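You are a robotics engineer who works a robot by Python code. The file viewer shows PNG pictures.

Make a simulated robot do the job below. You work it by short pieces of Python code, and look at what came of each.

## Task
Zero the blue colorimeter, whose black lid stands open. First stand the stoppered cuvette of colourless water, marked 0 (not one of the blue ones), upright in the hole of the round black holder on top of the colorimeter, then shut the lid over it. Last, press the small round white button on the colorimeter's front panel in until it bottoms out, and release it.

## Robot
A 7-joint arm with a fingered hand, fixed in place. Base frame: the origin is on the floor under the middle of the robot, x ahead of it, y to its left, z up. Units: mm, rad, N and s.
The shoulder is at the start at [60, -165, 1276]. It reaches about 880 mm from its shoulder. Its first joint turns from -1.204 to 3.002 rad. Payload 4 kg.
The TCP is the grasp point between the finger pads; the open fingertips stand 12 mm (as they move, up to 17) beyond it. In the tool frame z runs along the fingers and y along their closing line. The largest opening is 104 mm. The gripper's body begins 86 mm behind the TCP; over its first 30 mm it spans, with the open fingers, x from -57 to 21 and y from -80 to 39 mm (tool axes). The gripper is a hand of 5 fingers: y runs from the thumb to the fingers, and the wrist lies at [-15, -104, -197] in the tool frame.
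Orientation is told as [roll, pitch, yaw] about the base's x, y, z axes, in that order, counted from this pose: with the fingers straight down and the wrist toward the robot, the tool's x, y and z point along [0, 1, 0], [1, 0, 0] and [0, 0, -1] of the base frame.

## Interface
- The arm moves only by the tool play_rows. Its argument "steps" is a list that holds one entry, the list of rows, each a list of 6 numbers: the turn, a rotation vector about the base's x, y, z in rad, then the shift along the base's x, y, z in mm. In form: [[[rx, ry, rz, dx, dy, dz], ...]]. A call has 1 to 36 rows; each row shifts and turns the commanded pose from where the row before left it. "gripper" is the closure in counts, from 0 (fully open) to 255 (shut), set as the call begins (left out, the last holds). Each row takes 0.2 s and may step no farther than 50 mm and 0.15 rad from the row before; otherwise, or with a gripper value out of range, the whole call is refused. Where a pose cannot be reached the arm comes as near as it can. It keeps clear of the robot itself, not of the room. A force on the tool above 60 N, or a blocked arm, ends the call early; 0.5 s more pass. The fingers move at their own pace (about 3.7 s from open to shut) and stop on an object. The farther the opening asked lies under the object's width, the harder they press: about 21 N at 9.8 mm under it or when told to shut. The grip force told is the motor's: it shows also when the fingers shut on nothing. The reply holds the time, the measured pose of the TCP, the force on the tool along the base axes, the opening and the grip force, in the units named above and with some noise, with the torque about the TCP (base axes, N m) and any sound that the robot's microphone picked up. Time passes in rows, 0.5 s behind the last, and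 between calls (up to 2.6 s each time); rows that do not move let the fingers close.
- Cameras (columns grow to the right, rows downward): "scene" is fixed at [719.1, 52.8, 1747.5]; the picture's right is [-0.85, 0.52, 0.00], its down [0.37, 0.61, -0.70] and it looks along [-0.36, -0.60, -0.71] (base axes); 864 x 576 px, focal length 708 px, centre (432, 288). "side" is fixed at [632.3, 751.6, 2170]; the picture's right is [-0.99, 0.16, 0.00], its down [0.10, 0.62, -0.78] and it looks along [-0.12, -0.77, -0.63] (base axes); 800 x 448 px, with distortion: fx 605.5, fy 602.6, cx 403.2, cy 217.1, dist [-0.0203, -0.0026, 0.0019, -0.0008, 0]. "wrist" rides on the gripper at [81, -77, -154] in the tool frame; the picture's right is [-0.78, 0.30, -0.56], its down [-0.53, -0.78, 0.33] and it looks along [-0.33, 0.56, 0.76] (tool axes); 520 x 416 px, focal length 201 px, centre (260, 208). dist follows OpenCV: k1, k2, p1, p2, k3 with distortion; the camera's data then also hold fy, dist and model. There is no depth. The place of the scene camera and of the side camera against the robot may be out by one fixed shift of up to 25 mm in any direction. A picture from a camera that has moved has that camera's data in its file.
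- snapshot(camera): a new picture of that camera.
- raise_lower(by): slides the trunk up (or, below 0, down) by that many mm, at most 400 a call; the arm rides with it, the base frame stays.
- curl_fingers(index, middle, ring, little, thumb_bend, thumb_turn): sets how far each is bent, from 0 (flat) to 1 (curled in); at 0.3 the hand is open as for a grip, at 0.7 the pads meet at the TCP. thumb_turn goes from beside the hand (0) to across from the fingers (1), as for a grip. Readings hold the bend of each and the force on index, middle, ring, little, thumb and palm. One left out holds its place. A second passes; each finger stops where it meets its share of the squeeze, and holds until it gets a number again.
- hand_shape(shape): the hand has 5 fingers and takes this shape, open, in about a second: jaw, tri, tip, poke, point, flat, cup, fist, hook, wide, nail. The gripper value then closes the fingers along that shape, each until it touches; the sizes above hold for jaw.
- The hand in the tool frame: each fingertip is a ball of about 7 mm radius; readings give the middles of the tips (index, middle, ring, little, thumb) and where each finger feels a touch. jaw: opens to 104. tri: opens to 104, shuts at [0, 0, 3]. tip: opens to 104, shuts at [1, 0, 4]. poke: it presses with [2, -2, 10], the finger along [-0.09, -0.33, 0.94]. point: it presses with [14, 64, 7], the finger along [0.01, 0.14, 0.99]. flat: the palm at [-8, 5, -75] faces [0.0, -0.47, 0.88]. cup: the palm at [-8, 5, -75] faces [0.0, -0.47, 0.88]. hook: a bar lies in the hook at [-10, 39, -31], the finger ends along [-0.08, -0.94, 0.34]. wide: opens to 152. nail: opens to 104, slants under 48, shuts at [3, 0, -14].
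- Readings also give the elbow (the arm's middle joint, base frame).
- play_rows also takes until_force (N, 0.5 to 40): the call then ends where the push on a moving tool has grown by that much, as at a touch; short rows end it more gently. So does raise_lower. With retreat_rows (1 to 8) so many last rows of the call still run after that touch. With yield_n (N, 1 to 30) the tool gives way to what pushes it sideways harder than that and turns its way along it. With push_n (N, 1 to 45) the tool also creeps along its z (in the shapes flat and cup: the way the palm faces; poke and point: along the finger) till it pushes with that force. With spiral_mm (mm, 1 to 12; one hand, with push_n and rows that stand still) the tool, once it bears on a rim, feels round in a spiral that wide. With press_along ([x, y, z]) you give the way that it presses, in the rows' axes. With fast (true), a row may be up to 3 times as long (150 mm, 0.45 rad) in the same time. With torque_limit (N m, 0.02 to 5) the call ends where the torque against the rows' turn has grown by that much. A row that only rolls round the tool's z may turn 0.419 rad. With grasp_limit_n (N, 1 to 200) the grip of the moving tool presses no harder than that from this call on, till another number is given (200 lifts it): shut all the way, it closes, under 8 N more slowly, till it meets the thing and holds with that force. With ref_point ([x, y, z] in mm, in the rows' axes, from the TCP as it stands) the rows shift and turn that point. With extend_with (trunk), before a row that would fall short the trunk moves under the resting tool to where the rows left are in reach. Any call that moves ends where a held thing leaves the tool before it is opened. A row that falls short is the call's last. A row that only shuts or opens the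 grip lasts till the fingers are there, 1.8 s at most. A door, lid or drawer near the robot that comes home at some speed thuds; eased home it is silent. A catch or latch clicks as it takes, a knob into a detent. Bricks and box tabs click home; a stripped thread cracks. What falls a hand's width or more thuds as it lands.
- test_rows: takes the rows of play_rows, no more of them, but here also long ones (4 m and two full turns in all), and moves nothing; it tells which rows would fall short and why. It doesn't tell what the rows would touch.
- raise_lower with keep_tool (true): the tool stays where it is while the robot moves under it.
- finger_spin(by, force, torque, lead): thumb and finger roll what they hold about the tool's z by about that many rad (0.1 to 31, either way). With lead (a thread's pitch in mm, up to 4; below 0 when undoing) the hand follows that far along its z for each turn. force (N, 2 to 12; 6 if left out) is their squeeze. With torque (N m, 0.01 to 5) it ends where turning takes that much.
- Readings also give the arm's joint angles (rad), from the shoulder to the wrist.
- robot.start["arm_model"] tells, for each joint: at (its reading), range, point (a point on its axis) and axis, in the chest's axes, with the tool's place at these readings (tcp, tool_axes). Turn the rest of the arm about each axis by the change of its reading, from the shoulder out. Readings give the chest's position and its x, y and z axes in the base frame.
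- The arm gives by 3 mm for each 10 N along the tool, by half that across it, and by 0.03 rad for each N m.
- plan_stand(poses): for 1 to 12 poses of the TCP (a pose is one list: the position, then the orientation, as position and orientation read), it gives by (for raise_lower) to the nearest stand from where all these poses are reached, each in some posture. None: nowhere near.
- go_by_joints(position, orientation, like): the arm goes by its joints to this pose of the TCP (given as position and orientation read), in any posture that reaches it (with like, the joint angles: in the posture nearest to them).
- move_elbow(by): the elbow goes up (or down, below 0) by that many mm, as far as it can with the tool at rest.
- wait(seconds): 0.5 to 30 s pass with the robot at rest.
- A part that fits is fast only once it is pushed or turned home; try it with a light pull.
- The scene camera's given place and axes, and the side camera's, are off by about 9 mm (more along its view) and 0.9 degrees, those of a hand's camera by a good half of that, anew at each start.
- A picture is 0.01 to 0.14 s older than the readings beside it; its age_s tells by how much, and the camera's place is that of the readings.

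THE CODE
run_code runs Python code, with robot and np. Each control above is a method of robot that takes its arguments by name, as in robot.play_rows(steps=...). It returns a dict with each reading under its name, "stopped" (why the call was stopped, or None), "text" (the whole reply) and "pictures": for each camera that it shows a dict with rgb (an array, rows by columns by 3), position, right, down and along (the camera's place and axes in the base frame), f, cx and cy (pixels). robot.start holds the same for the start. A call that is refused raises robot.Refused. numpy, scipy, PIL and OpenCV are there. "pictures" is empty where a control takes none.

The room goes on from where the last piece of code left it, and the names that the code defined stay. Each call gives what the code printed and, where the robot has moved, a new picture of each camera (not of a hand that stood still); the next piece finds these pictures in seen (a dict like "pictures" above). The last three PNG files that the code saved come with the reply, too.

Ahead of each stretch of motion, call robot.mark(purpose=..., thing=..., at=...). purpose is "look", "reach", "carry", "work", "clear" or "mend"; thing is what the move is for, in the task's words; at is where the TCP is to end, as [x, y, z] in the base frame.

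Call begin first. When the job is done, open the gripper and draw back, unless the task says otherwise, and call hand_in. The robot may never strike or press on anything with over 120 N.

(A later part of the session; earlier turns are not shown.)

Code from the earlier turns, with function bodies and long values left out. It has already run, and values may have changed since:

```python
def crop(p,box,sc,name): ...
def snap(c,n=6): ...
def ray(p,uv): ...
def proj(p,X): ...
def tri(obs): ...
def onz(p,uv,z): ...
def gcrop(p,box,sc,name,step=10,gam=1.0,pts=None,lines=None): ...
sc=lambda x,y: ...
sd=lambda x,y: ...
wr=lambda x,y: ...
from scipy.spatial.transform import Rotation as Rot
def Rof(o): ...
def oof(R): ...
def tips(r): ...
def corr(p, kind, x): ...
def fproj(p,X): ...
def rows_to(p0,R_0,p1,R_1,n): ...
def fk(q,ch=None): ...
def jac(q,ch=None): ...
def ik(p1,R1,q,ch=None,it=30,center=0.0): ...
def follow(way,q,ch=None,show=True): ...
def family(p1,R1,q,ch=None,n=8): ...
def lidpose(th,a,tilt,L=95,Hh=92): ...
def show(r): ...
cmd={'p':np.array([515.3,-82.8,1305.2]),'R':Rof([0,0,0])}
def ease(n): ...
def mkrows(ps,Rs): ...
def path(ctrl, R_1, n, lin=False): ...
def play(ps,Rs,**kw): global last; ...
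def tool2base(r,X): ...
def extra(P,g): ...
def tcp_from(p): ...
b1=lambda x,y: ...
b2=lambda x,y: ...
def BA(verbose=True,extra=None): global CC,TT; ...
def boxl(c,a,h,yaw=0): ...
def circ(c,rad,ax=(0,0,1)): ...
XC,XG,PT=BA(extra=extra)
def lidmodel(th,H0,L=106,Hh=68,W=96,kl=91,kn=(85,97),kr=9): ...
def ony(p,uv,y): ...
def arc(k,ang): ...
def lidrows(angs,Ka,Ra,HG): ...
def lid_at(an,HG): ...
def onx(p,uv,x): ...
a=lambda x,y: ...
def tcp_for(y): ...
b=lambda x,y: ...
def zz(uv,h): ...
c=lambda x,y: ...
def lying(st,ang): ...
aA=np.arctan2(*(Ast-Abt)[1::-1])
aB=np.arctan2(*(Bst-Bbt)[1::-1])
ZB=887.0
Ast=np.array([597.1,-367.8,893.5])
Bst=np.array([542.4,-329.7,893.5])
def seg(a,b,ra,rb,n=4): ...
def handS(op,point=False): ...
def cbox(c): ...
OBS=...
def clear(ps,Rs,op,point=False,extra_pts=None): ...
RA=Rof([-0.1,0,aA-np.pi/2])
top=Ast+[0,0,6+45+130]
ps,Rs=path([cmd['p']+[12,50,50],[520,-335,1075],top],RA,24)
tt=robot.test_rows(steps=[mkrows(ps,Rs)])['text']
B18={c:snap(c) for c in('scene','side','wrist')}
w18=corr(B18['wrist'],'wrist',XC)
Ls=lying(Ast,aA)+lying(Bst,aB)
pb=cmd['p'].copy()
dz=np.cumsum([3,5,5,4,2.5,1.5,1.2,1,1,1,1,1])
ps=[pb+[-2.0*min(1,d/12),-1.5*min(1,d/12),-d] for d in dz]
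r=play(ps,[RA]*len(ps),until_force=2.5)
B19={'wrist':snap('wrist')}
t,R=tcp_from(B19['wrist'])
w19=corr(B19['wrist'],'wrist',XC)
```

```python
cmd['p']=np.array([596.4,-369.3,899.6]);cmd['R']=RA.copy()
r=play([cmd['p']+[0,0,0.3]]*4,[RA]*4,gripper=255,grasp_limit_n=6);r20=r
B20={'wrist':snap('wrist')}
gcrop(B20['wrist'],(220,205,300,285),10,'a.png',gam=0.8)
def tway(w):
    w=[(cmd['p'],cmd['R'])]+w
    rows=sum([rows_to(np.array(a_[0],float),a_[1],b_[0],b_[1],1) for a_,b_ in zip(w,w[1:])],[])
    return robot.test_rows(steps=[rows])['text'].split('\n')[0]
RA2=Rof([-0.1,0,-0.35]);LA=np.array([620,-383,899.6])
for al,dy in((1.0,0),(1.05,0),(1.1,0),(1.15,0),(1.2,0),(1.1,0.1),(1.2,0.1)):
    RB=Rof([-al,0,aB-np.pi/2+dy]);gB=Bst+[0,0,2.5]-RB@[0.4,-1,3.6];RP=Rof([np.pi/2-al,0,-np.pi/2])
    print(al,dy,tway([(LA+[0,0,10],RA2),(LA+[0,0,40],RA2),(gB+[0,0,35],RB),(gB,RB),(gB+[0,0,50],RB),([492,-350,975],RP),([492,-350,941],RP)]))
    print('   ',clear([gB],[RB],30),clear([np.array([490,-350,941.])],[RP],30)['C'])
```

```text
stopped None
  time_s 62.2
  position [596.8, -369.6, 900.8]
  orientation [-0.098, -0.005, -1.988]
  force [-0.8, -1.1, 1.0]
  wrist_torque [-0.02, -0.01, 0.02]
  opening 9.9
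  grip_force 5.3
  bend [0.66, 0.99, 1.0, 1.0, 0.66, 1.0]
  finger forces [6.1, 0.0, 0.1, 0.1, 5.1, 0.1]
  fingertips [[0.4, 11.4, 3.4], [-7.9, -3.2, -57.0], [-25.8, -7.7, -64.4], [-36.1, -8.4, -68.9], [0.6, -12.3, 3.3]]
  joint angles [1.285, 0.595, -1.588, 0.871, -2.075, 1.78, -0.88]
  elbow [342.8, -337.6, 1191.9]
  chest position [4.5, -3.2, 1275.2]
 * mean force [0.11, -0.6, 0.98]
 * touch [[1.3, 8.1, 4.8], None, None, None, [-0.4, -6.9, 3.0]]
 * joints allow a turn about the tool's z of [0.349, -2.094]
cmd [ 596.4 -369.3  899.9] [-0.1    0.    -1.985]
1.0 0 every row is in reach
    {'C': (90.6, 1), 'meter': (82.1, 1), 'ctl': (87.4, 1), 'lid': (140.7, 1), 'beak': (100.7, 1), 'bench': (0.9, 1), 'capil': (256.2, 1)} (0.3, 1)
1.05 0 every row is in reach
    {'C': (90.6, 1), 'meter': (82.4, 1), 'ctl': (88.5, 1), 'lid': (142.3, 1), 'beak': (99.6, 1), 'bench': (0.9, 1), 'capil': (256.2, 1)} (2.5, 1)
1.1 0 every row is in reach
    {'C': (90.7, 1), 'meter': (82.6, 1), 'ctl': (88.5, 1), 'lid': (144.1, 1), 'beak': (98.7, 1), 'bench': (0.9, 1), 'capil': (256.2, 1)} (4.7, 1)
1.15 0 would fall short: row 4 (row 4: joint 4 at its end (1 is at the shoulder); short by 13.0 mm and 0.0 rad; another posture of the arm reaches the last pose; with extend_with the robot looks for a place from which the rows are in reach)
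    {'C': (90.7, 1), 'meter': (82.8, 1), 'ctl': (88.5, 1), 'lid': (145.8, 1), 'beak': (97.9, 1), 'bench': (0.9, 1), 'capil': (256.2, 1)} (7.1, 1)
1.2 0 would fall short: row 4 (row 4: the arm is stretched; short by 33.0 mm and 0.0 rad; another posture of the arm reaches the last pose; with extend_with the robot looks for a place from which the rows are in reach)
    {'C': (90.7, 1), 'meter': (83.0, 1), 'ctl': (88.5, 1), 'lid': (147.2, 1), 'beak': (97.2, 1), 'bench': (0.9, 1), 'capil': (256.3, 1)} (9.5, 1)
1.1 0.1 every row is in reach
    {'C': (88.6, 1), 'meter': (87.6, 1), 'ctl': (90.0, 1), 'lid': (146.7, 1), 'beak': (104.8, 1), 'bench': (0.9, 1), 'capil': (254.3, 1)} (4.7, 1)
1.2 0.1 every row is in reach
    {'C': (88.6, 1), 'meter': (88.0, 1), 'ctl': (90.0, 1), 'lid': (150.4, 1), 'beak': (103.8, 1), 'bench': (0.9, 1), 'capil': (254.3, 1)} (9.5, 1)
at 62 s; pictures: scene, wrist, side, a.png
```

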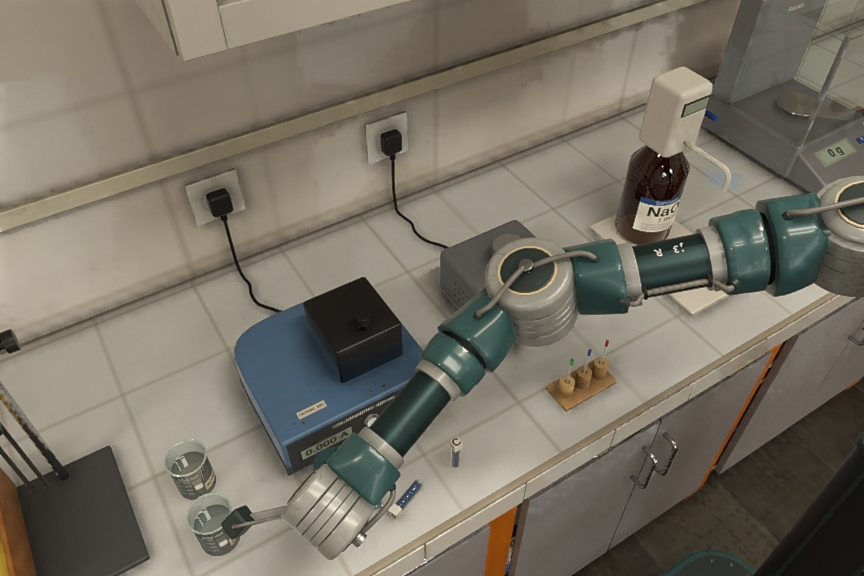

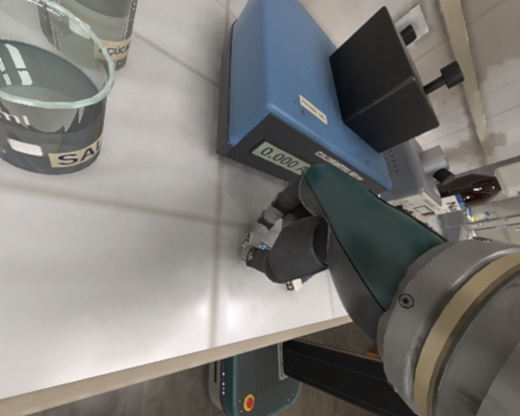

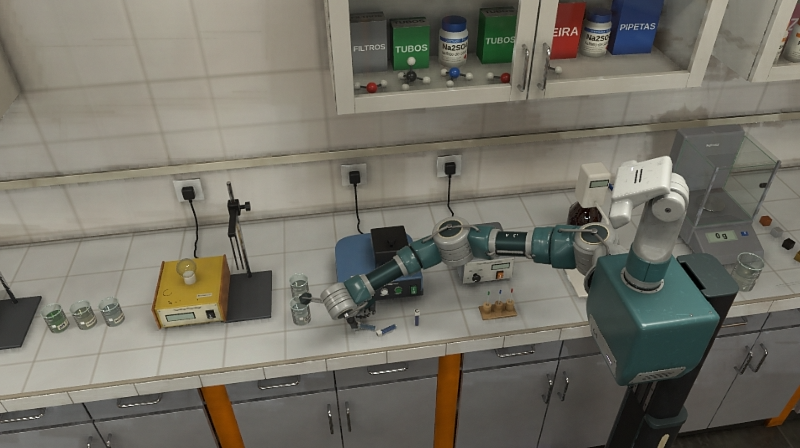

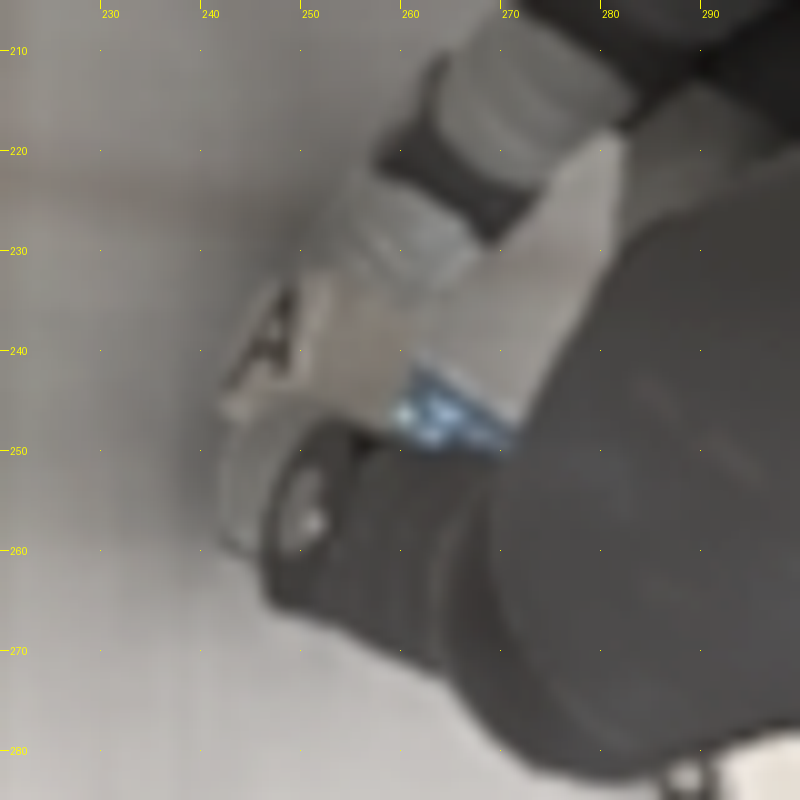

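```python
RA3=Rof([-1.25,0,-0.35]);gA=np.array([620,-383,896.])-RA3@[0.4,-1,3.6];RPA=Rof([np.pi/2-1.25,0,-np.pi/2])
print(tway([(LA+[0,0,10],RA2),(LA+[0,0,40],RA2),(gA+[0,0,35],RA3),(gA,RA3),(gA+[0,0,50],RA3),([545,-350,975],RPA),([545,-350,941],RPA)]),clear([gA],[RA3],30))
ps,Rs=path([cmd['p']+[0,0,22],LA+[0,0,24],LA+[0,0,5]],RA2,20)
cv=np.array([[-d*np.cos(0.1),-0.5,6+d*np.sin(0.1),6.5] for d in(0,15,30,48)])
print(clear(ps[3:],Rs[3:],13,extra_pts=cv))
tt=robot.test_rows(steps=[mkrows(ps,Rs)])['text'];print(tt);assert tt.startswith('every')
robot.mark(purpose='mend',thing='knocked-over blue cuvette A, lay it clear of B',at=LA.tolist())
r=play(ps,Rs)
if not r['stopped']:
    pb=cmd['p'].copy();ps=[pb-[0,0,d] for d in np.cumsum([1.5,1.2,1,1,1,1,1])]
    r=play(ps,[RA2]*len(ps),until_force=2)
r21=r
B21={c:snap(c) for c in('scene','side','wrist')}
gcrop(B21['wrist'],(220,205,300,285),10,'a.png',gam=0.8)
gcrop(B21['side'],(320,290,400,345),12,'c.png',gam=0.8)
```

```text
every row is in reach {'C': (145.5, 1), 'meter': (49.6, 1), 'ctl': (96.2, 1), 'lid': (150.3, 1), 'beak': (37.1, 1), 'bench': (0.9, 1), 'capil': (287.1, 1)}
{'C': (101.8, 2), 'meter': (8.9, 14), 'ctl': (48.1, 5), 'lid': (87.4, 8), 'beak': (47.4, 17), 'bench': (4.8, 1), 'capil': (211.7, 17)}
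every row is in reach
fingertips at the last pose, as now bent (base frame): [[630.0, -386.0, 902.0], [616.0, -384.0, 964.0], [606.0, -398.0, 973.0], [602.0, -407.0, 979.0], [607.0, -378.0, 904.0]]
stopped None
  time_s 66.4
  position [618.1, -382.6, 905.5]
  orientation [-0.097, 0.0, -0.353]
  force [-0.3, -1.2, 0.2]
  wrist_torque [0.0, 0.01, 0.01]
  opening 9.6
  grip_force 6.3
  bend [0.66, 1.0, 1.0, 1.0, 0.66, 1.0]
  finger forces [5.1, 0.0, 0.1, 0.0, 5.2, 0.1]
  fingertips [[0.4, 11.4, 3.4], [-8.3, -3.0, -59.7], [-25.6, -4.1, -66.6], [-37.0, -5.0, -71.1], [0.6, -12.3, 3.3]]
  joint angles [1.346, 1.037, -1.756, 1.457, -2.335, 0.878, -2.007]
  elbow [241.9, -449.5, 1231.6]
  chest position [2.6, -3.3, 1275.5]
 * touch [[1.4, 6.9, 3.9], None, None, None, [-0.1, -7.5, 3.0]]
 * joints allow a turn about the tool's z of [1.92, -0.524]
cmd [ 620.  -383.   904.6] [-0.1   0.   -0.35]
stopped stopped in row 7: the force on the tool changed by as much as was asked; the commanded pose now lies on the row's line, as far along as the tool got
  time_s 68.5
  position [619.1, -382.4, 901.4]
  orientation [-0.097, 0.0, -0.353]
  force [0.2, 1.0, 0.7]
  wrist_torque [0.0, 0.01, 0.01]
  opening 8.5
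  grip_force 5.9
  bend [0.66, 1.0, 1.0, 1.0, 0.67, 1.0]
  finger forces [6.1, 0.0, 0.1, 0.1, 6.0, 0.0]
  fingertips [[0.4, 11.4, 3.4], [-8.3, -3.0, -59.7], [-25.6, -4.1, -66.6], [-37.0, -5.0, -71.1], [0.9, -11.9, 2.6]]
  joint angles [1.333, 1.031, -1.756, 1.447, -2.342, 0.869, -1.998]
  elbow [243.7, -448.8, 1225.3]
  chest position [2.6, -3.1, 1275.5]
 * touch [[1.1, 7.4, 5.1], None, None, None, [0.9, -7.2, 4.3]]
 * joints allow a turn about the tool's z of [1.92, -0.524]
 * stopped in row 7 the force on the tool changed by as much as was asked; the commanded pose now lies on the row's line, as far along as the tool got
cmd [ 619.1 -382.4  901.4] [-0.097  0.    -0.353]
at 69 s; pictures: scene, wrist, side, a.png, c.png
```

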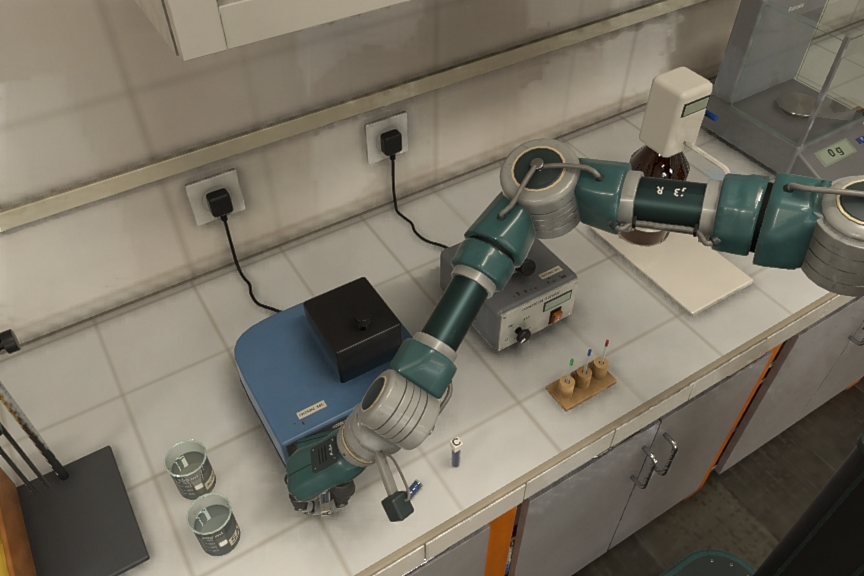

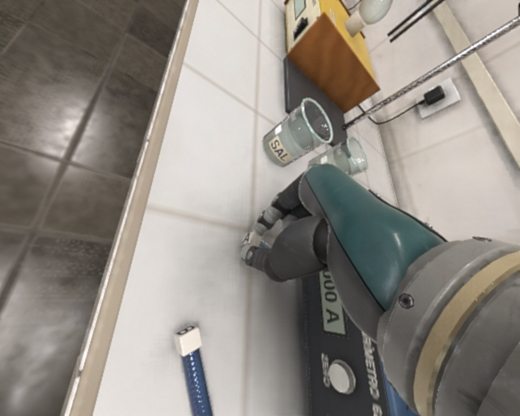

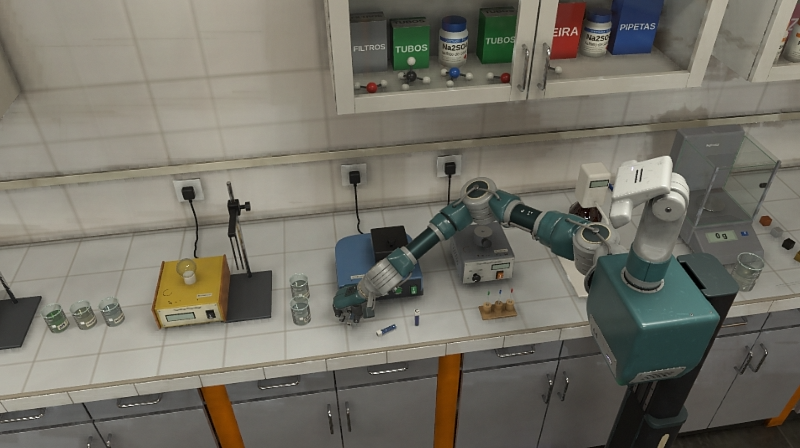

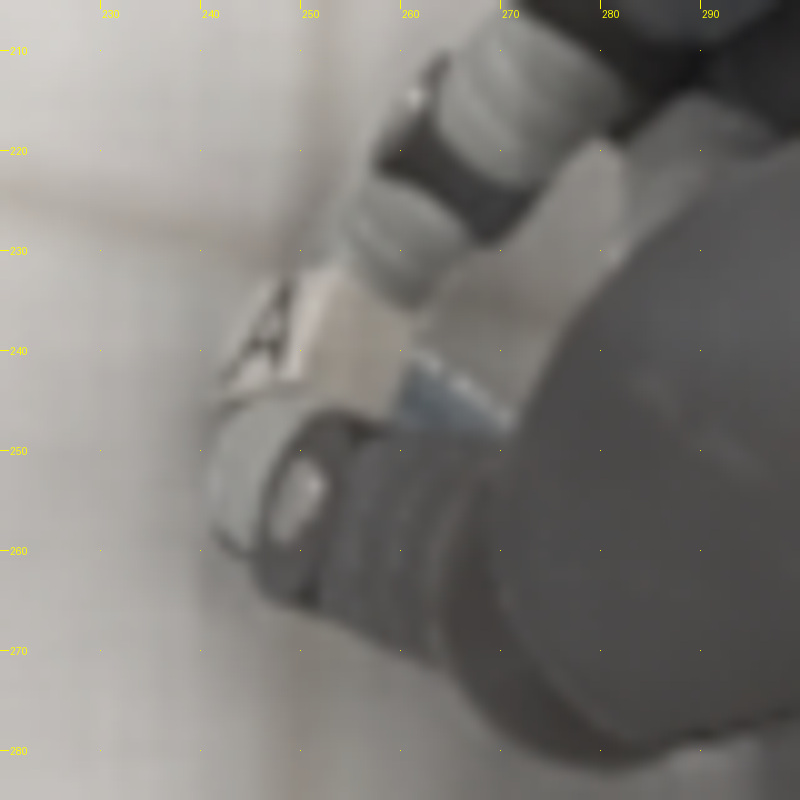

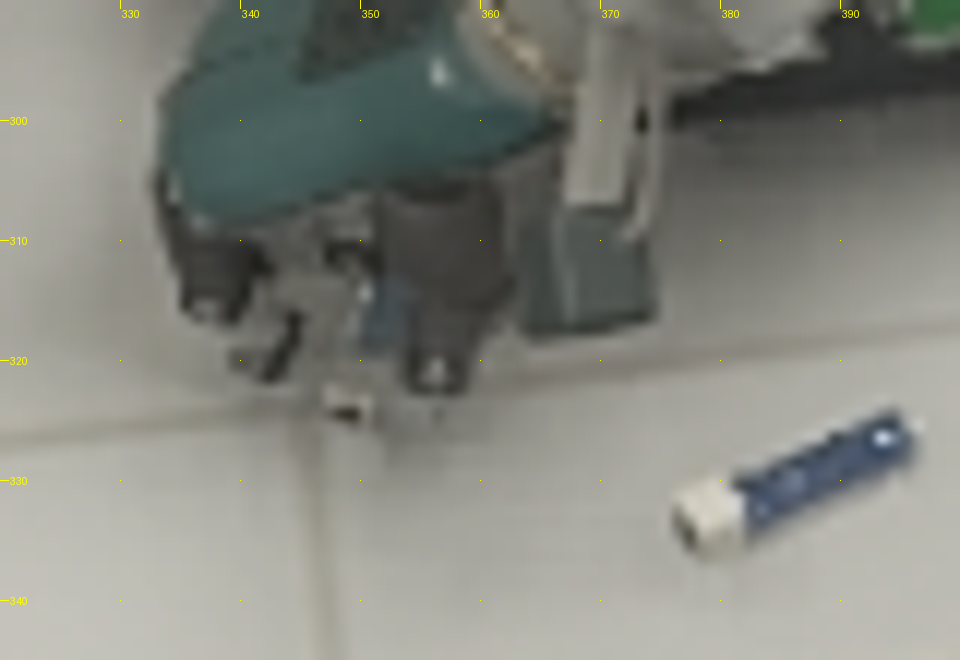

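```python
cmd['p']=np.array([619.6,-382.4,900.6]);cmd['R']=RA2.copy()
GP=np.array([0.7,-0.4,3.6])
RB=Rof([-1.2,0,aB-np.pi/2+0.14]);gB=Bst+[0,0,1.5]-RB@GP
ps,Rs=path([cmd['p']+[0,5,50],gB+[15,-5,65],gB+[0,0,22]],RB,16)
print(clear(ps[2:],Rs[2:],32))
tt=robot.test_rows(steps=[mkrows(list(ps)+[gB-[0,0,3]],Rs+[RB])])['text'];print(tt);assert tt.startswith('every')
follow([(cmd['p'],cmd['R']),(gB+[0,0,22],RB),(gB,RB)],np.array(r21['joint angles']),ch=np.array(r21['chest position']))
robot.mark(purpose='mend',thing='knocked-over blue cuvette B',at=gB.round(1).tolist())
r=play([cmd['p']]*2+list(ps),[cmd['R']]*2+Rs,gripper=175);r22=r
B22={c:snap(c) for c in('scene','side','wrist')}
t,R=tcp_from(B22['wrist']);print(t,oof(R))
w22=corr(B22['wrist'],'wrist',XC)
gcrop(B22['wrist'],(205,205,295,295),11,'a.png',gam=0.8,lines=[fproj(w22,L) for L in lying(Bst,aB)])
gcrop(B22['wrist'],(215,220,265,270),16,'b.png',gam=0.8)
```

```text
{'C': (87.4, 14), 'meter': (14.3, 1), 'ctl': (83.3, 1), 'lid': (105.9, 1), 'beak': (41.8, 1), 'bench': (11.5, 1), 'capil': (227.2, 1)}
every row is in reach
fingertips at the last pose, as now bent (base frame): [[548.0, -340.0, 892.0], [589.0, -301.0, 923.0], [588.0, -299.0, 942.0], [588.0, -298.0, 955.0], [537.0, -320.0, 892.0]]
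[ 545. -329.  919.] [-1.2   0.   -1.05] [ 1.24  0.2  -2.    0.52 -2.23  1.96 -2.16] elb [ 375. -216. 1159.] wr [ 648. -149. 1004.] margin 0.05 0.0
[ 545. -329.  897.] [-1.2   0.   -1.05] [ 1.18  0.12 -2.01  0.32 -2.24  1.88 -2.21] elb [ 370. -187. 1137.] wr [ 648. -149.  982.] margin 0.13 0.0
stopped None
  time_s 73.8
  position [546.0, -327.8, 920.1]
  orientation [-1.2, 0.002, -1.052]
  force [-0.5, 0.0, 0.6]
  wrist_torque [0.0, 0.01, 0.01]
  opening 35.1
  grip_force 0.1
  bend [0.58, 0.93, 0.95, 0.96, 0.56, 1.0]
  finger forces [0.1, 0.0, 0.0, 0.0, 0.1, 0.0]
  fingertips [[0.2, 23.4, 4.2], [-8.4, -4.7, -48.6], [-25.6, -7.8, -55.3], [-36.0, -7.9, -62.1], [-0.2, -25.2, 2.9]]
  joint angles [1.258, 0.23, -2.0, 0.583, -2.215, 1.981, -2.124]
  elbow [374.2, -226.0, 1163.8]
  chest position [4.3, -2.8, 1275.5]
 * joints allow a turn about the tool's z of [0.175, -1.047]
cmd [ 545.3 -328.5  919. ] [-1.2    0.    -1.052]
[ 545.77680248 -326.85508846  918.43728673] [-1.19831499 -0.00143981 -1.04946939]
at 74 s; pictures: scene, wrist, side, a.png, b.png
```

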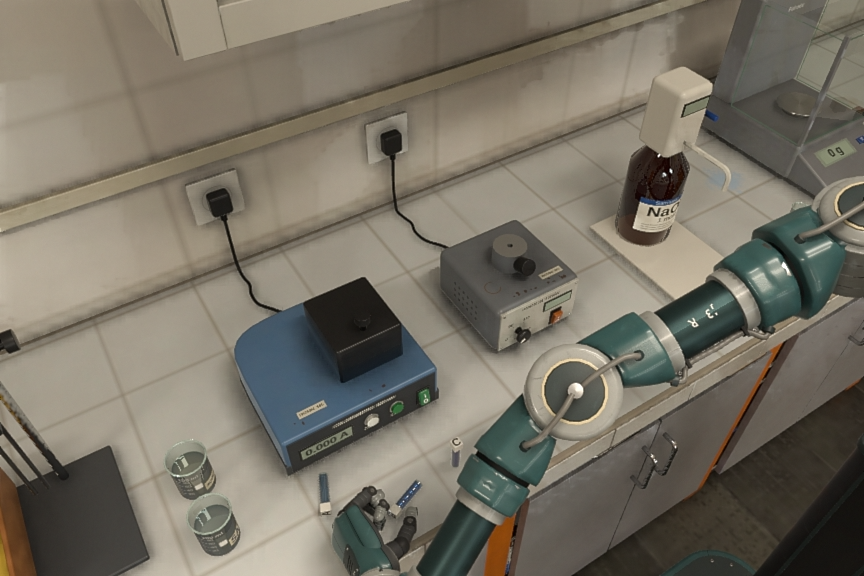

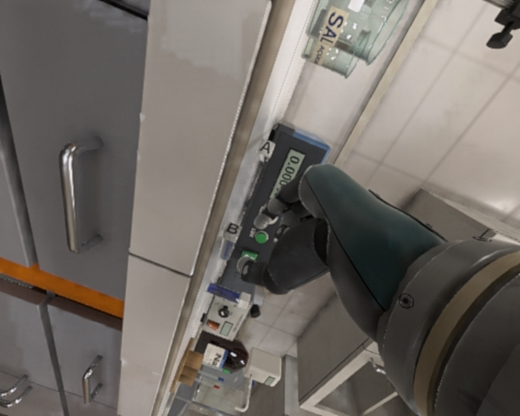

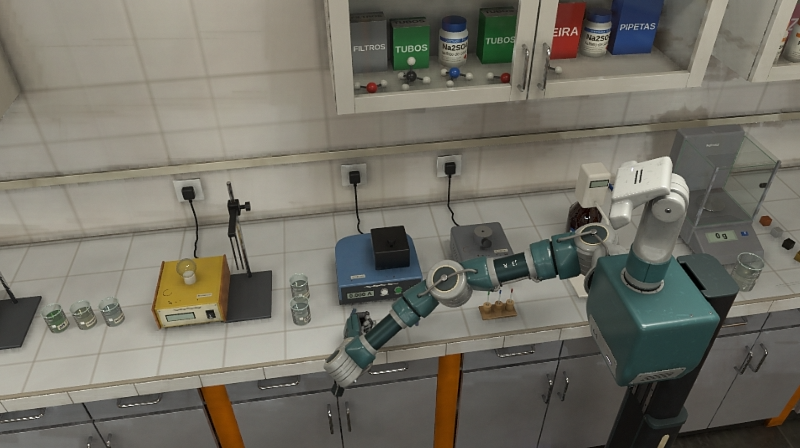

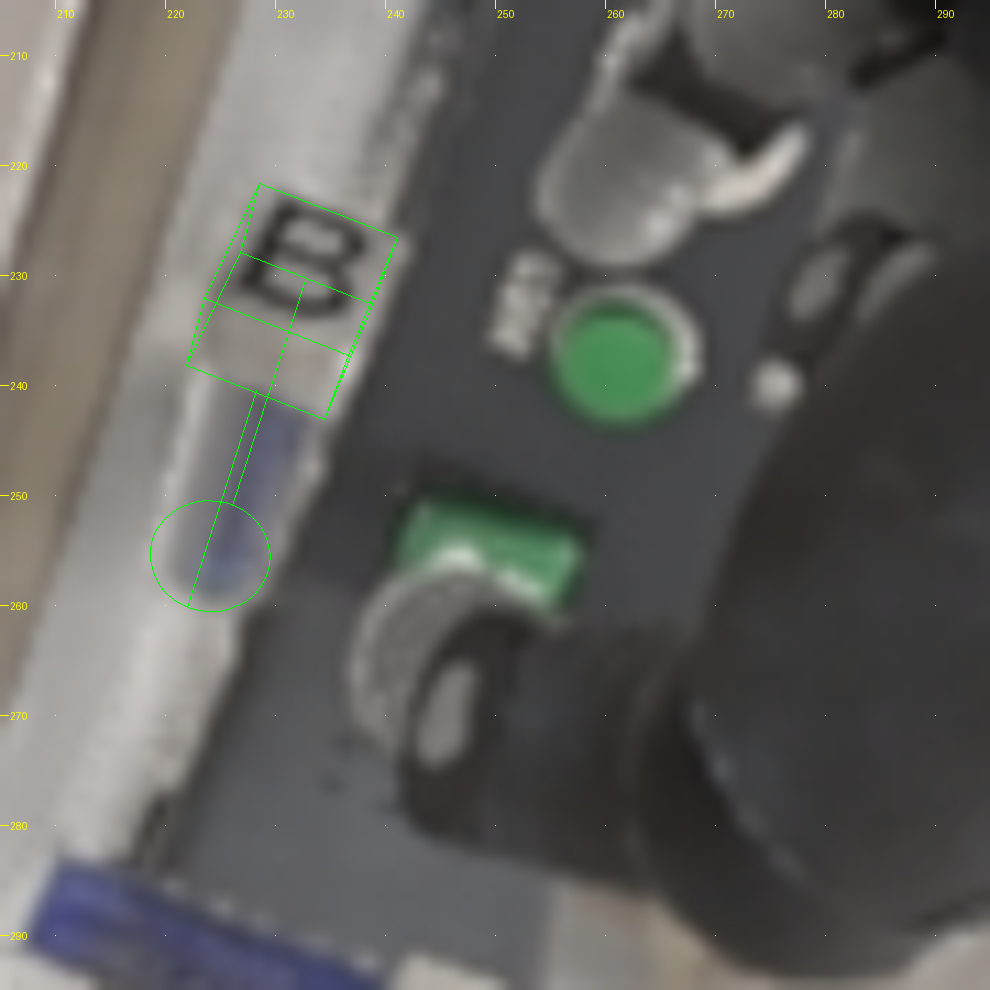

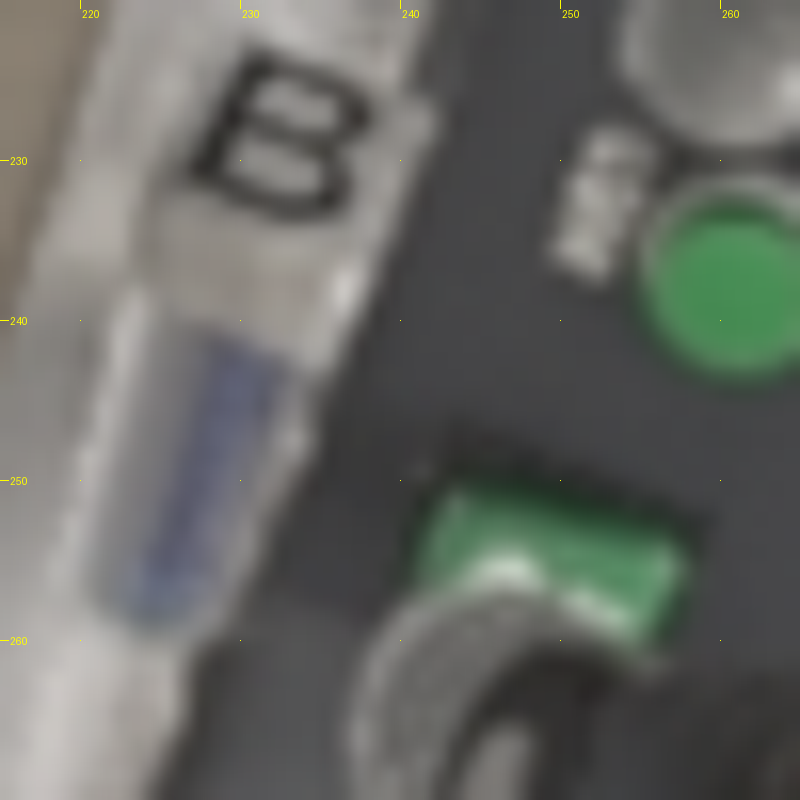

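```python
pb=cmd['p'].copy()
dz=np.cumsum([3,5,5,4,2.5,1.5,1,1,1,1,1])
ps=[pb+[-0.6*min(1,d/12),-1.1*min(1,d/12),-d] for d in dz]
tt=robot.test_rows(steps=[mkrows(ps,[RB]*len(ps))])['text'];print(tt);assert tt.startswith('every')
r=play(ps,[RB]*len(ps),until_force=2.5);r23=r
B23={c:snap(c) for c in('scene','wrist')}
t,R=tcp_from(B23['wrist']);print(t,oof(R),t+R@GP,tool2base(r,GP))
w23=corr(B23['wrist'],'wrist',XC)
gcrop(B23['wrist'],(220,205,300,285),11,'a.png',gam=0.8,pts=fproj(w23,np.array([t+R@GP])))
gcrop(B23['scene'],(355,470,435,550),11,'b.png',gam=0.8)
```

```text
every row is in reach
fingertips at the last pose, as now bent (base frame): [[553.0, -352.0, 892.0], [579.0, -306.0, 918.0], [577.0, -302.0, 937.0], [579.0, -301.0, 950.0], [530.0, -310.0, 892.0]]
stopped stopped in row 11: the force on the tool changed by as much as was asked; the commanded pose now lies on the row's line, as far along as the tool got
  time_s 76.6
  position [546.4, -330.2, 896.5]
  orientation [-1.2, 0.002, -1.05]
  force [0.6, -0.1, 1.5]
  wrist_torque [-0.02, 0.02, -0.01]
  opening 29.2
  grip_force 3.1
  bend [0.6, 0.96, 0.98, 0.99, 0.57, 1.0]
  finger forces [0.8, 0.0, 0.0, 0.1, 0.5, 0.0]
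  fingertips [[0.5, 19.7, 3.4], [-7.7, -4.5, -51.6], [-25.9, -7.4, -59.5], [-37.1, -7.1, -66.3], [0.3, -19.8, 2.5]]
  joint angles [1.192, 0.154, -2.014, 0.405, -2.224, 1.904, -2.171]
  elbow [371.6, -198.6, 1146.1]
  chest position [4.3, -2.8, 1275.5]
 * touch [[6.2, 20.1, 5.8], None, None, None, [6.7, -20.1, 3.9]]
 * joints allow a turn about the tool's z of [0.0, -1.047]
 * stopped in row 11 the force on the tool changed by as much as was asked; the commanded pose now lies on the row's line, as far along as the tool got
cmd [ 546.4 -330.2  896.5] [-1.2    0.002 -1.05 ]
[ 545.85434552 -330.08273381  893.49482815] [-1.19671117 -0.00059452 -1.04949318] [ 542.97162368 -331.27834079  891.52748509] [ 543.50854638 -331.39294774  894.54388864]
at 77 s; pictures: scene, wrist, side, a.png, b.png
```

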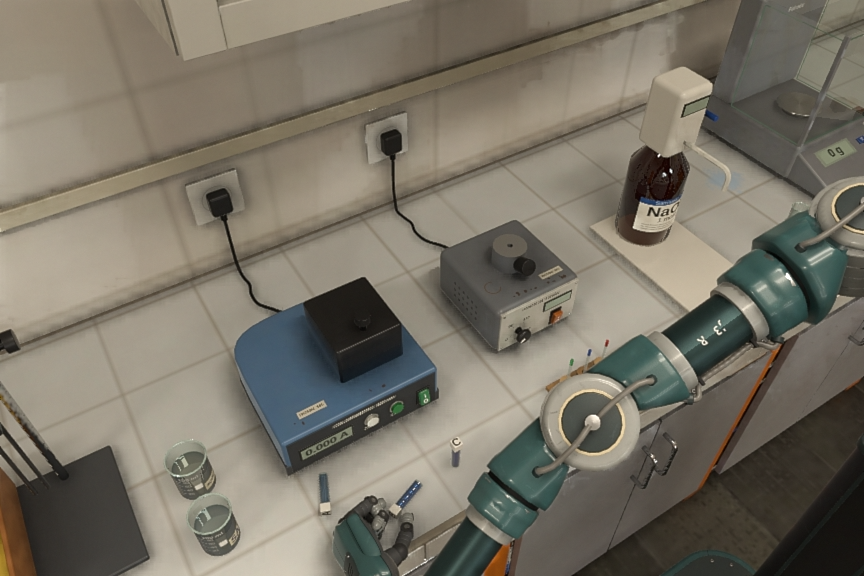

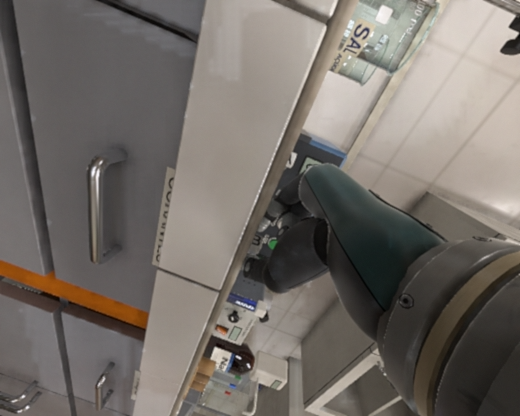

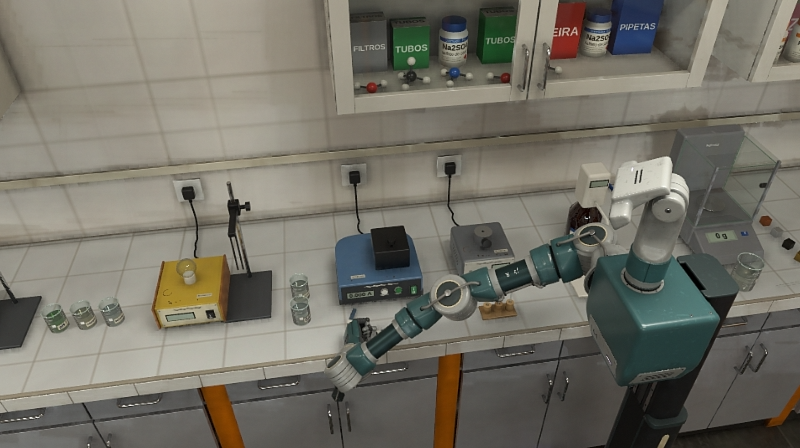

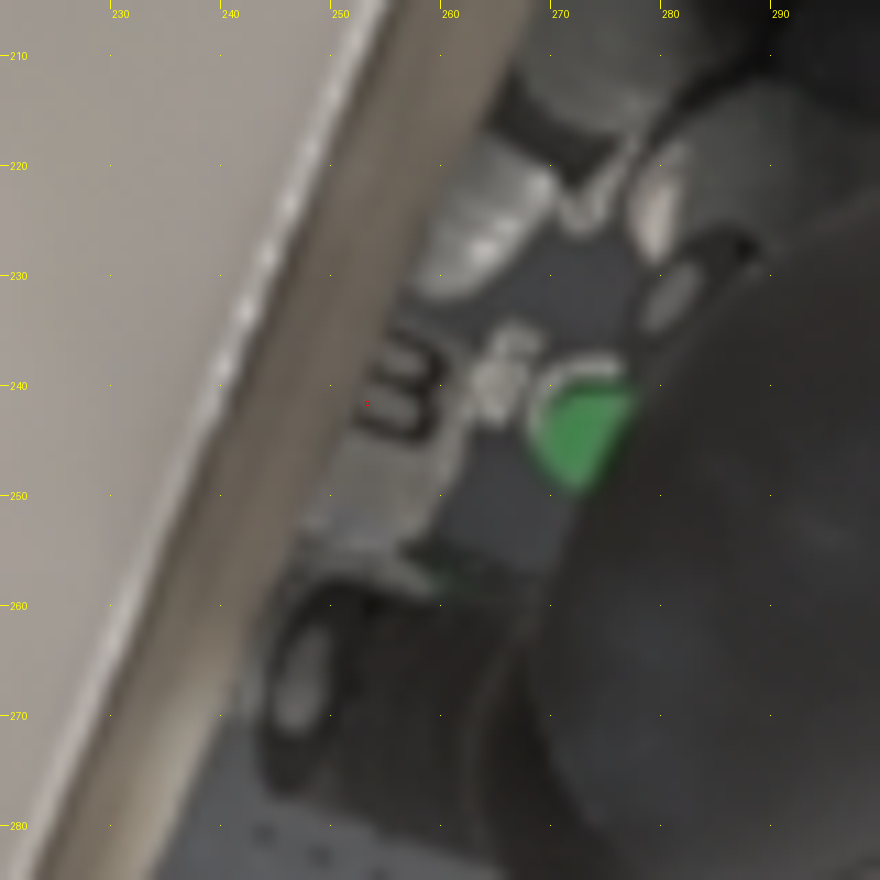

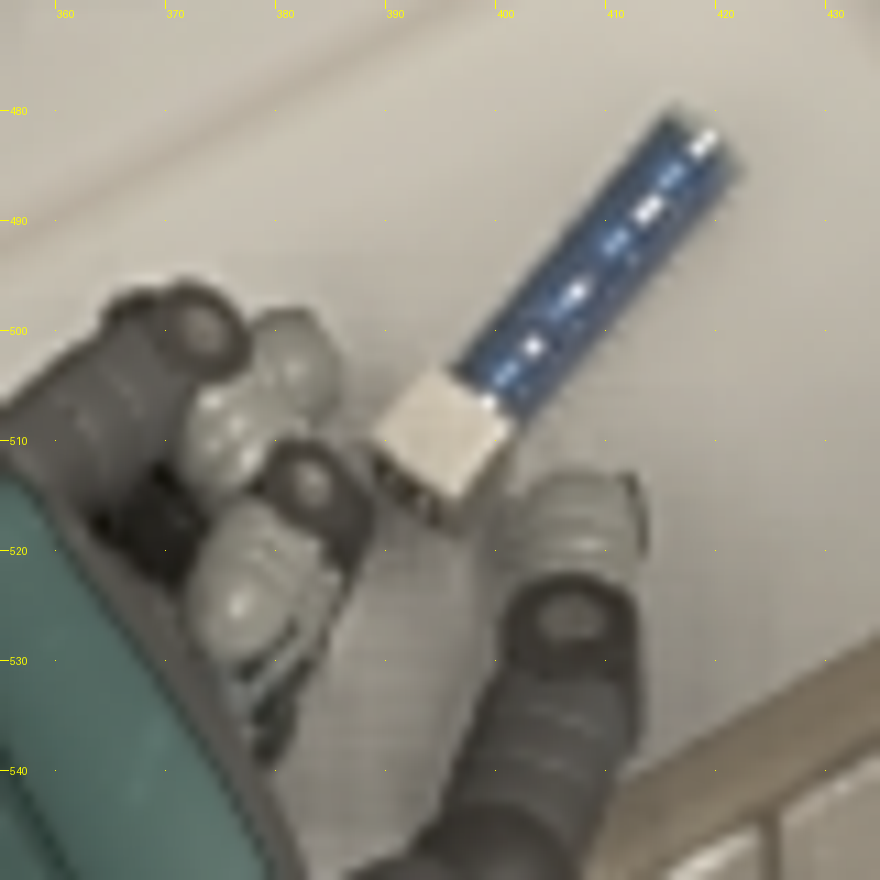

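```python
cmd['p']=np.array([546.0,-330.1,895.5]);cmd['R']=RB.copy()
r=play([cmd['p']+[-0.6,0.5,1.0]]*4,[RB]*4,gripper=255,grasp_limit_n=7);r24=r
B24={c:snap(c) for c in('scene','wrist')}
gcrop(B24['wrist'],(220,205,300,285),10,'a.png',gam=0.8)
gcrop(B24['scene'],(355,470,435,550),10,'b.png',gam=0.8)
```

```text
stopped None
  time_s 78.7
  position [544.0, -329.3, 897.0]
  orientation [-1.2, 0.002, -1.05]
  force [-0.5, 0.1, 0.4]
  wrist_torque [0.01, -0.01, 0.0]
  opening 15.7
  grip_force 3.0
  bend [0.66, 0.98, 0.99, 1.0, 0.64, 1.0]
  finger forces [1.8, 0.1, 0.0, 0.0, 1.9, 0.0]
  fingertips [[1.4, 12.3, 2.4], [-8.7, -3.2, -53.8], [-24.7, -5.6, -61.5], [-36.6, -5.5, -66.5], [0.5, -13.4, 1.6]]
  joint angles [1.203, 0.176, -2.011, 0.457, -2.22, 1.922, -2.149]
  elbow [372.5, -207.5, 1145.2]
  chest position [4.3, -2.8, 1275.5]
 * mean force [0.27, 0.02, 1.0]
 * touch [[1.1, 6.2, 2.6], None, None, None, [0.7, -7.0, 3.3]]
 * joints allow a turn about the tool's z of [0.0, -1.047]
cmd [ 545.4 -329.6  896.5] [-1.2    0.    -1.052]
at 79 s; pictures: scene, wrist, side, a.png, b.png
```

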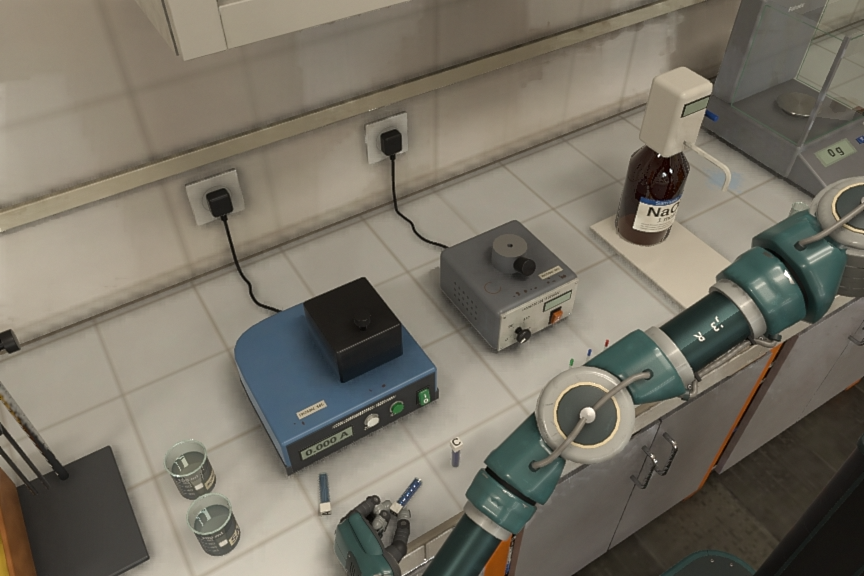

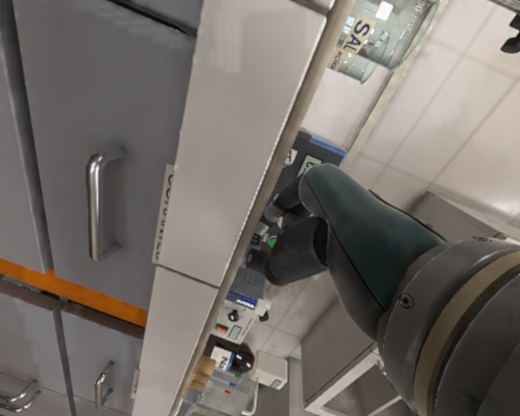

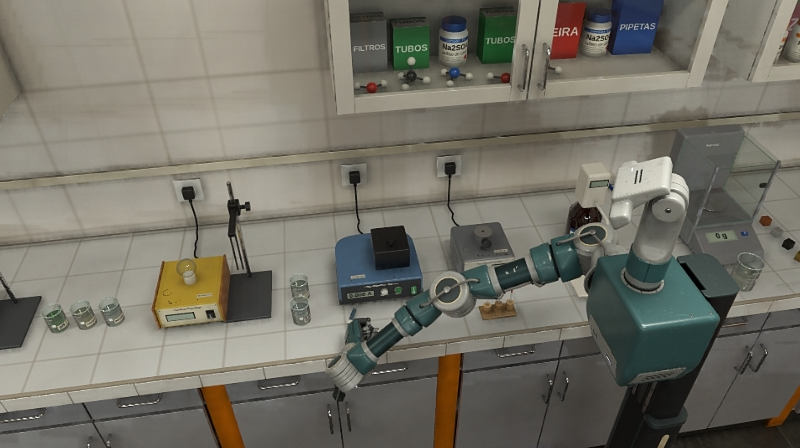

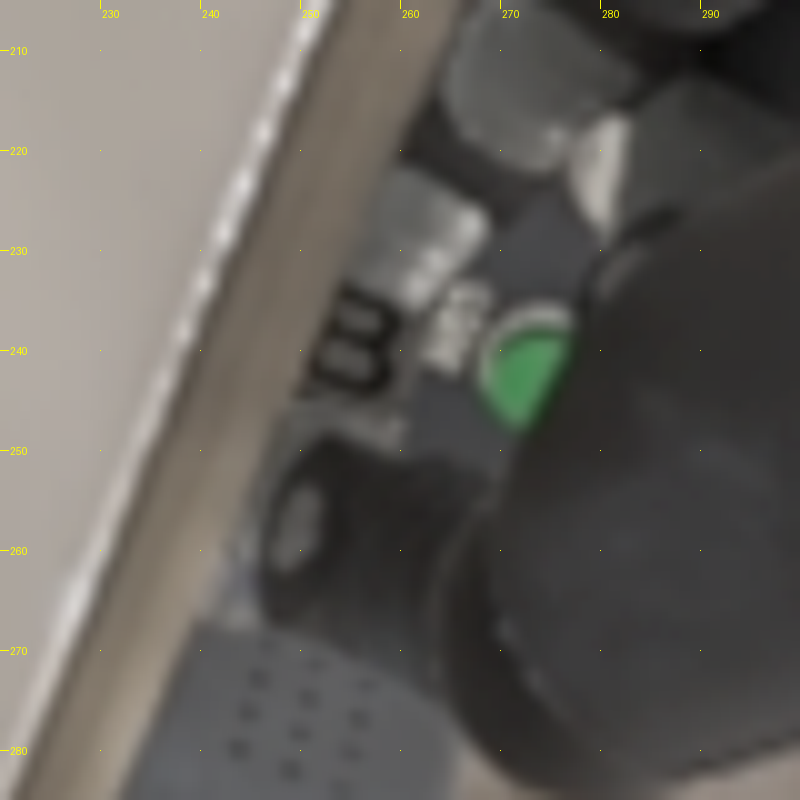

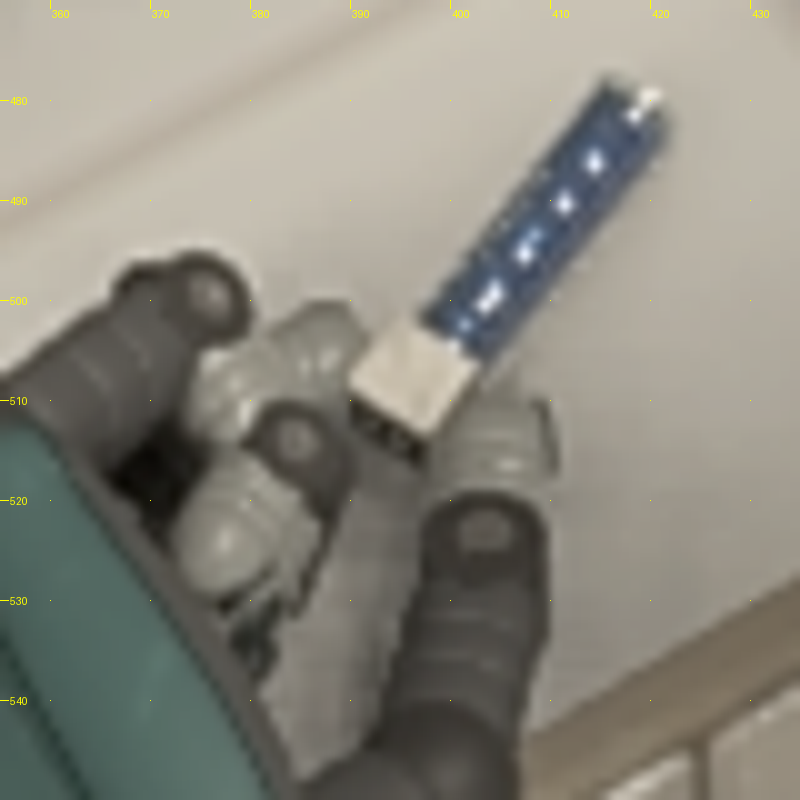

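```python
st=onz(CC['sc'],(396.3,507.3),900.4)-[0,0,6.5];bt=onz(CC['sc'],(418.7,480.3),893.7)
d=st-bt;print(st,bt,np.linalg.norm(d),np.degrees(np.arctan2(d[1],d[0])))
d[2]=0;d/=np.linalg.norm(d)
def upright(Rg,d):
    up_letter=np.array([d[1],-d[0],0])   # letter's top, toward the index
    F0=np.stack([up_letter,np.cross(d,up_letter),d],1)
    F1=np.stack([[0,-1,0],np.cross([0,0,1],[0,-1,0]),[0,0,1]],1).astype(float)
    return F1@F0.T@Rg
RPB=upright(RB,d);print(oof(RPB))
st_t=RB.T@(st-cmd['p']);d_t=RB.T@d;print(st_t,d_t)
PB=np.array([493,-351,ZB+51.5])-RPB@st_t
cvB=np.array([np.r_[st_t-k*d_t,6.5] for k in(0,15,30,47)])
from math import comb
def path2(ctrl,R_1,n,rot0=0.0,rot1=1.0):
    ps,_=path(ctrl,R_1,n);u=np.clip((np.linspace(0,1,n+1)[1:]-rot0)/(rot1-rot0),0,1);u=(1-np.cos(np.pi*u))/2
    rv=Rot.from_matrix(R_1@cmd['R'].T).as_rotvec()
    return ps,[Rot.from_rotvec(rv*a).as_matrix()@cmd['R'] for a in u]
ps,Rs=path2([cmd['p']+[0,0,60],PB+[25,5,32],PB+[0,0,13]],RPB,24,0.06,1.0)
for i in range(0,24,2): print(i,ps[i].round(),clear([ps[i]],[Rs[i]],13,extra_pts=cvB))
print(clear([PB],[RPB],30))
tt=robot.test_rows(steps=[mkrows(list(ps)+[PB],Rs+[RPB])]);print(tt['text'],max(np.linalg.norm(r_[:3]) for r_ in mkrows(ps,Rs)))
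```

```text
[ 539.72122569 -331.18282495  893.9       ] [ 492.90364265 -352.18422559  893.7       ] 51.31261940981868 24.16001898614881
[ 0.37079633 -0.09729414 -1.57079633]
[ 0.35202203 -1.44215472  6.26977533] [ 0.36064404  0.09714071 -0.92763115]
0 [ 545. -330.  897.] {'C': (49.1, 1), 'meter': (91.4, 1), 'ctl': (86.7, 1), 'lid': (151.3, 1), 'beak': (105.8, 1), 'bench': (0.2, 1), 'capil': (220.3, 1)}
2 [ 545. -330.  901.] {'C': (49.1, 1), 'meter': (91.2, 1), 'ctl': (86.1, 1), 'lid': (149.8, 1), 'beak': (105.8, 1), 'bench': (3.5, 1), 'capil': (220.3, 1)}
4 [ 545. -330.  908.] {'C': (48.8, 1), 'meter': (90.2, 1), 'ctl': (86.1, 1), 'lid': (146.2, 1), 'beak': (106.2, 1), 'bench': (6.6, 1), 'capil': (220.0, 1)}
6 [ 544. -330.  918.] {'C': (48.7, 1), 'meter': (88.3, 1), 'ctl': (86.5, 1), 'lid': (140.9, 1), 'beak': (107.9, 1), 'bench': (9.9, 1), 'capil': (219.9, 1)}
8 [ 542. -332.  929.] {'C': (48.8, 1), 'meter': (85.3, 1), 'ctl': (84.9, 1), 'lid': (135.0, 1), 'beak': (113.0, 1), 'bench': (13.3, 1), 'capil': (220.0, 1)}
10 [ 537. -334.  942.] {'C': (49.2, 1), 'meter': (81.1, 1), 'ctl': (79.8, 1), 'lid': (129.1, 1), 'beak': (126.5, 1), 'bench': (16.7, 1), 'capil': (220.4, 1)}
12 [ 530. -338.  954.] {'C': (49.3, 1), 'meter': (76.3, 1), 'ctl': (74.9, 1), 'lid': (123.0, 1), 'beak': (148.1, 1), 'bench': (19.9, 1), 'capil': (220.5, 1)}
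14 [ 520. -342.  962.] {'C': (48.2, 1), 'meter': (71.6, 1), 'ctl': (71.3, 1), 'lid': (115.9, 1), 'beak': (171.3, 1), 'bench': (21.5, 1), 'capil': (205.8, 1)}
16 [ 509. -346.  964.] {'C': (46.4, 1), 'meter': (66.6, 1), 'ctl': (67.2, 1), 'lid': (109.2, 1), 'beak': (190.9, 1), 'bench': (20.2, 1), 'capil': (183.5, 1)}
18 [ 500. -350.  963.] {'C': (40.7, 1), 'meter': (62.1, 1), 'ctl': (62.0, 1), 'lid': (104.6, 1), 'beak': (206.1, 1), 'bench': (16.7, 1), 'capil': (160.0, 1)}
20 [ 494. -351.  960.] {'C': (31.4, 1), 'meter': (59.2, 1), 'ctl': (57.8, 1), 'lid': (102.1, 1), 'beak': (212.6, 1), 'bench': (13.2, 1), 'capil': (142.3, 1)}
22 [ 491. -352.  958.] {'C': (26.5, 1), 'meter': (57.3, 1), 'ctl': (55.6, 1), 'lid': (101.0, 1), 'beak': (215.5, 1), 'bench': (11.3, 1), 'capil': (133.3, 1)}
{'C': (13.7, 1), 'meter': (49.4, 1), 'ctl': (48.1, 1), 'lid': (95.8, 1), 'beak': (215.4, 1), 'bench': (43.4, 1), 'capil': (128.5, 1)}
every row is in reach
fingertips at the last pose, as now bent (base frame): [[491.0, -364.0, 944.0], [461.0, -344.0, 992.0], [443.0, -341.0, 992.0], [430.0, -341.0, 993.0], [490.0, -339.0, 942.0]] 0.11227754471306166
at 79 s; pictures: scene, wrist, side
```

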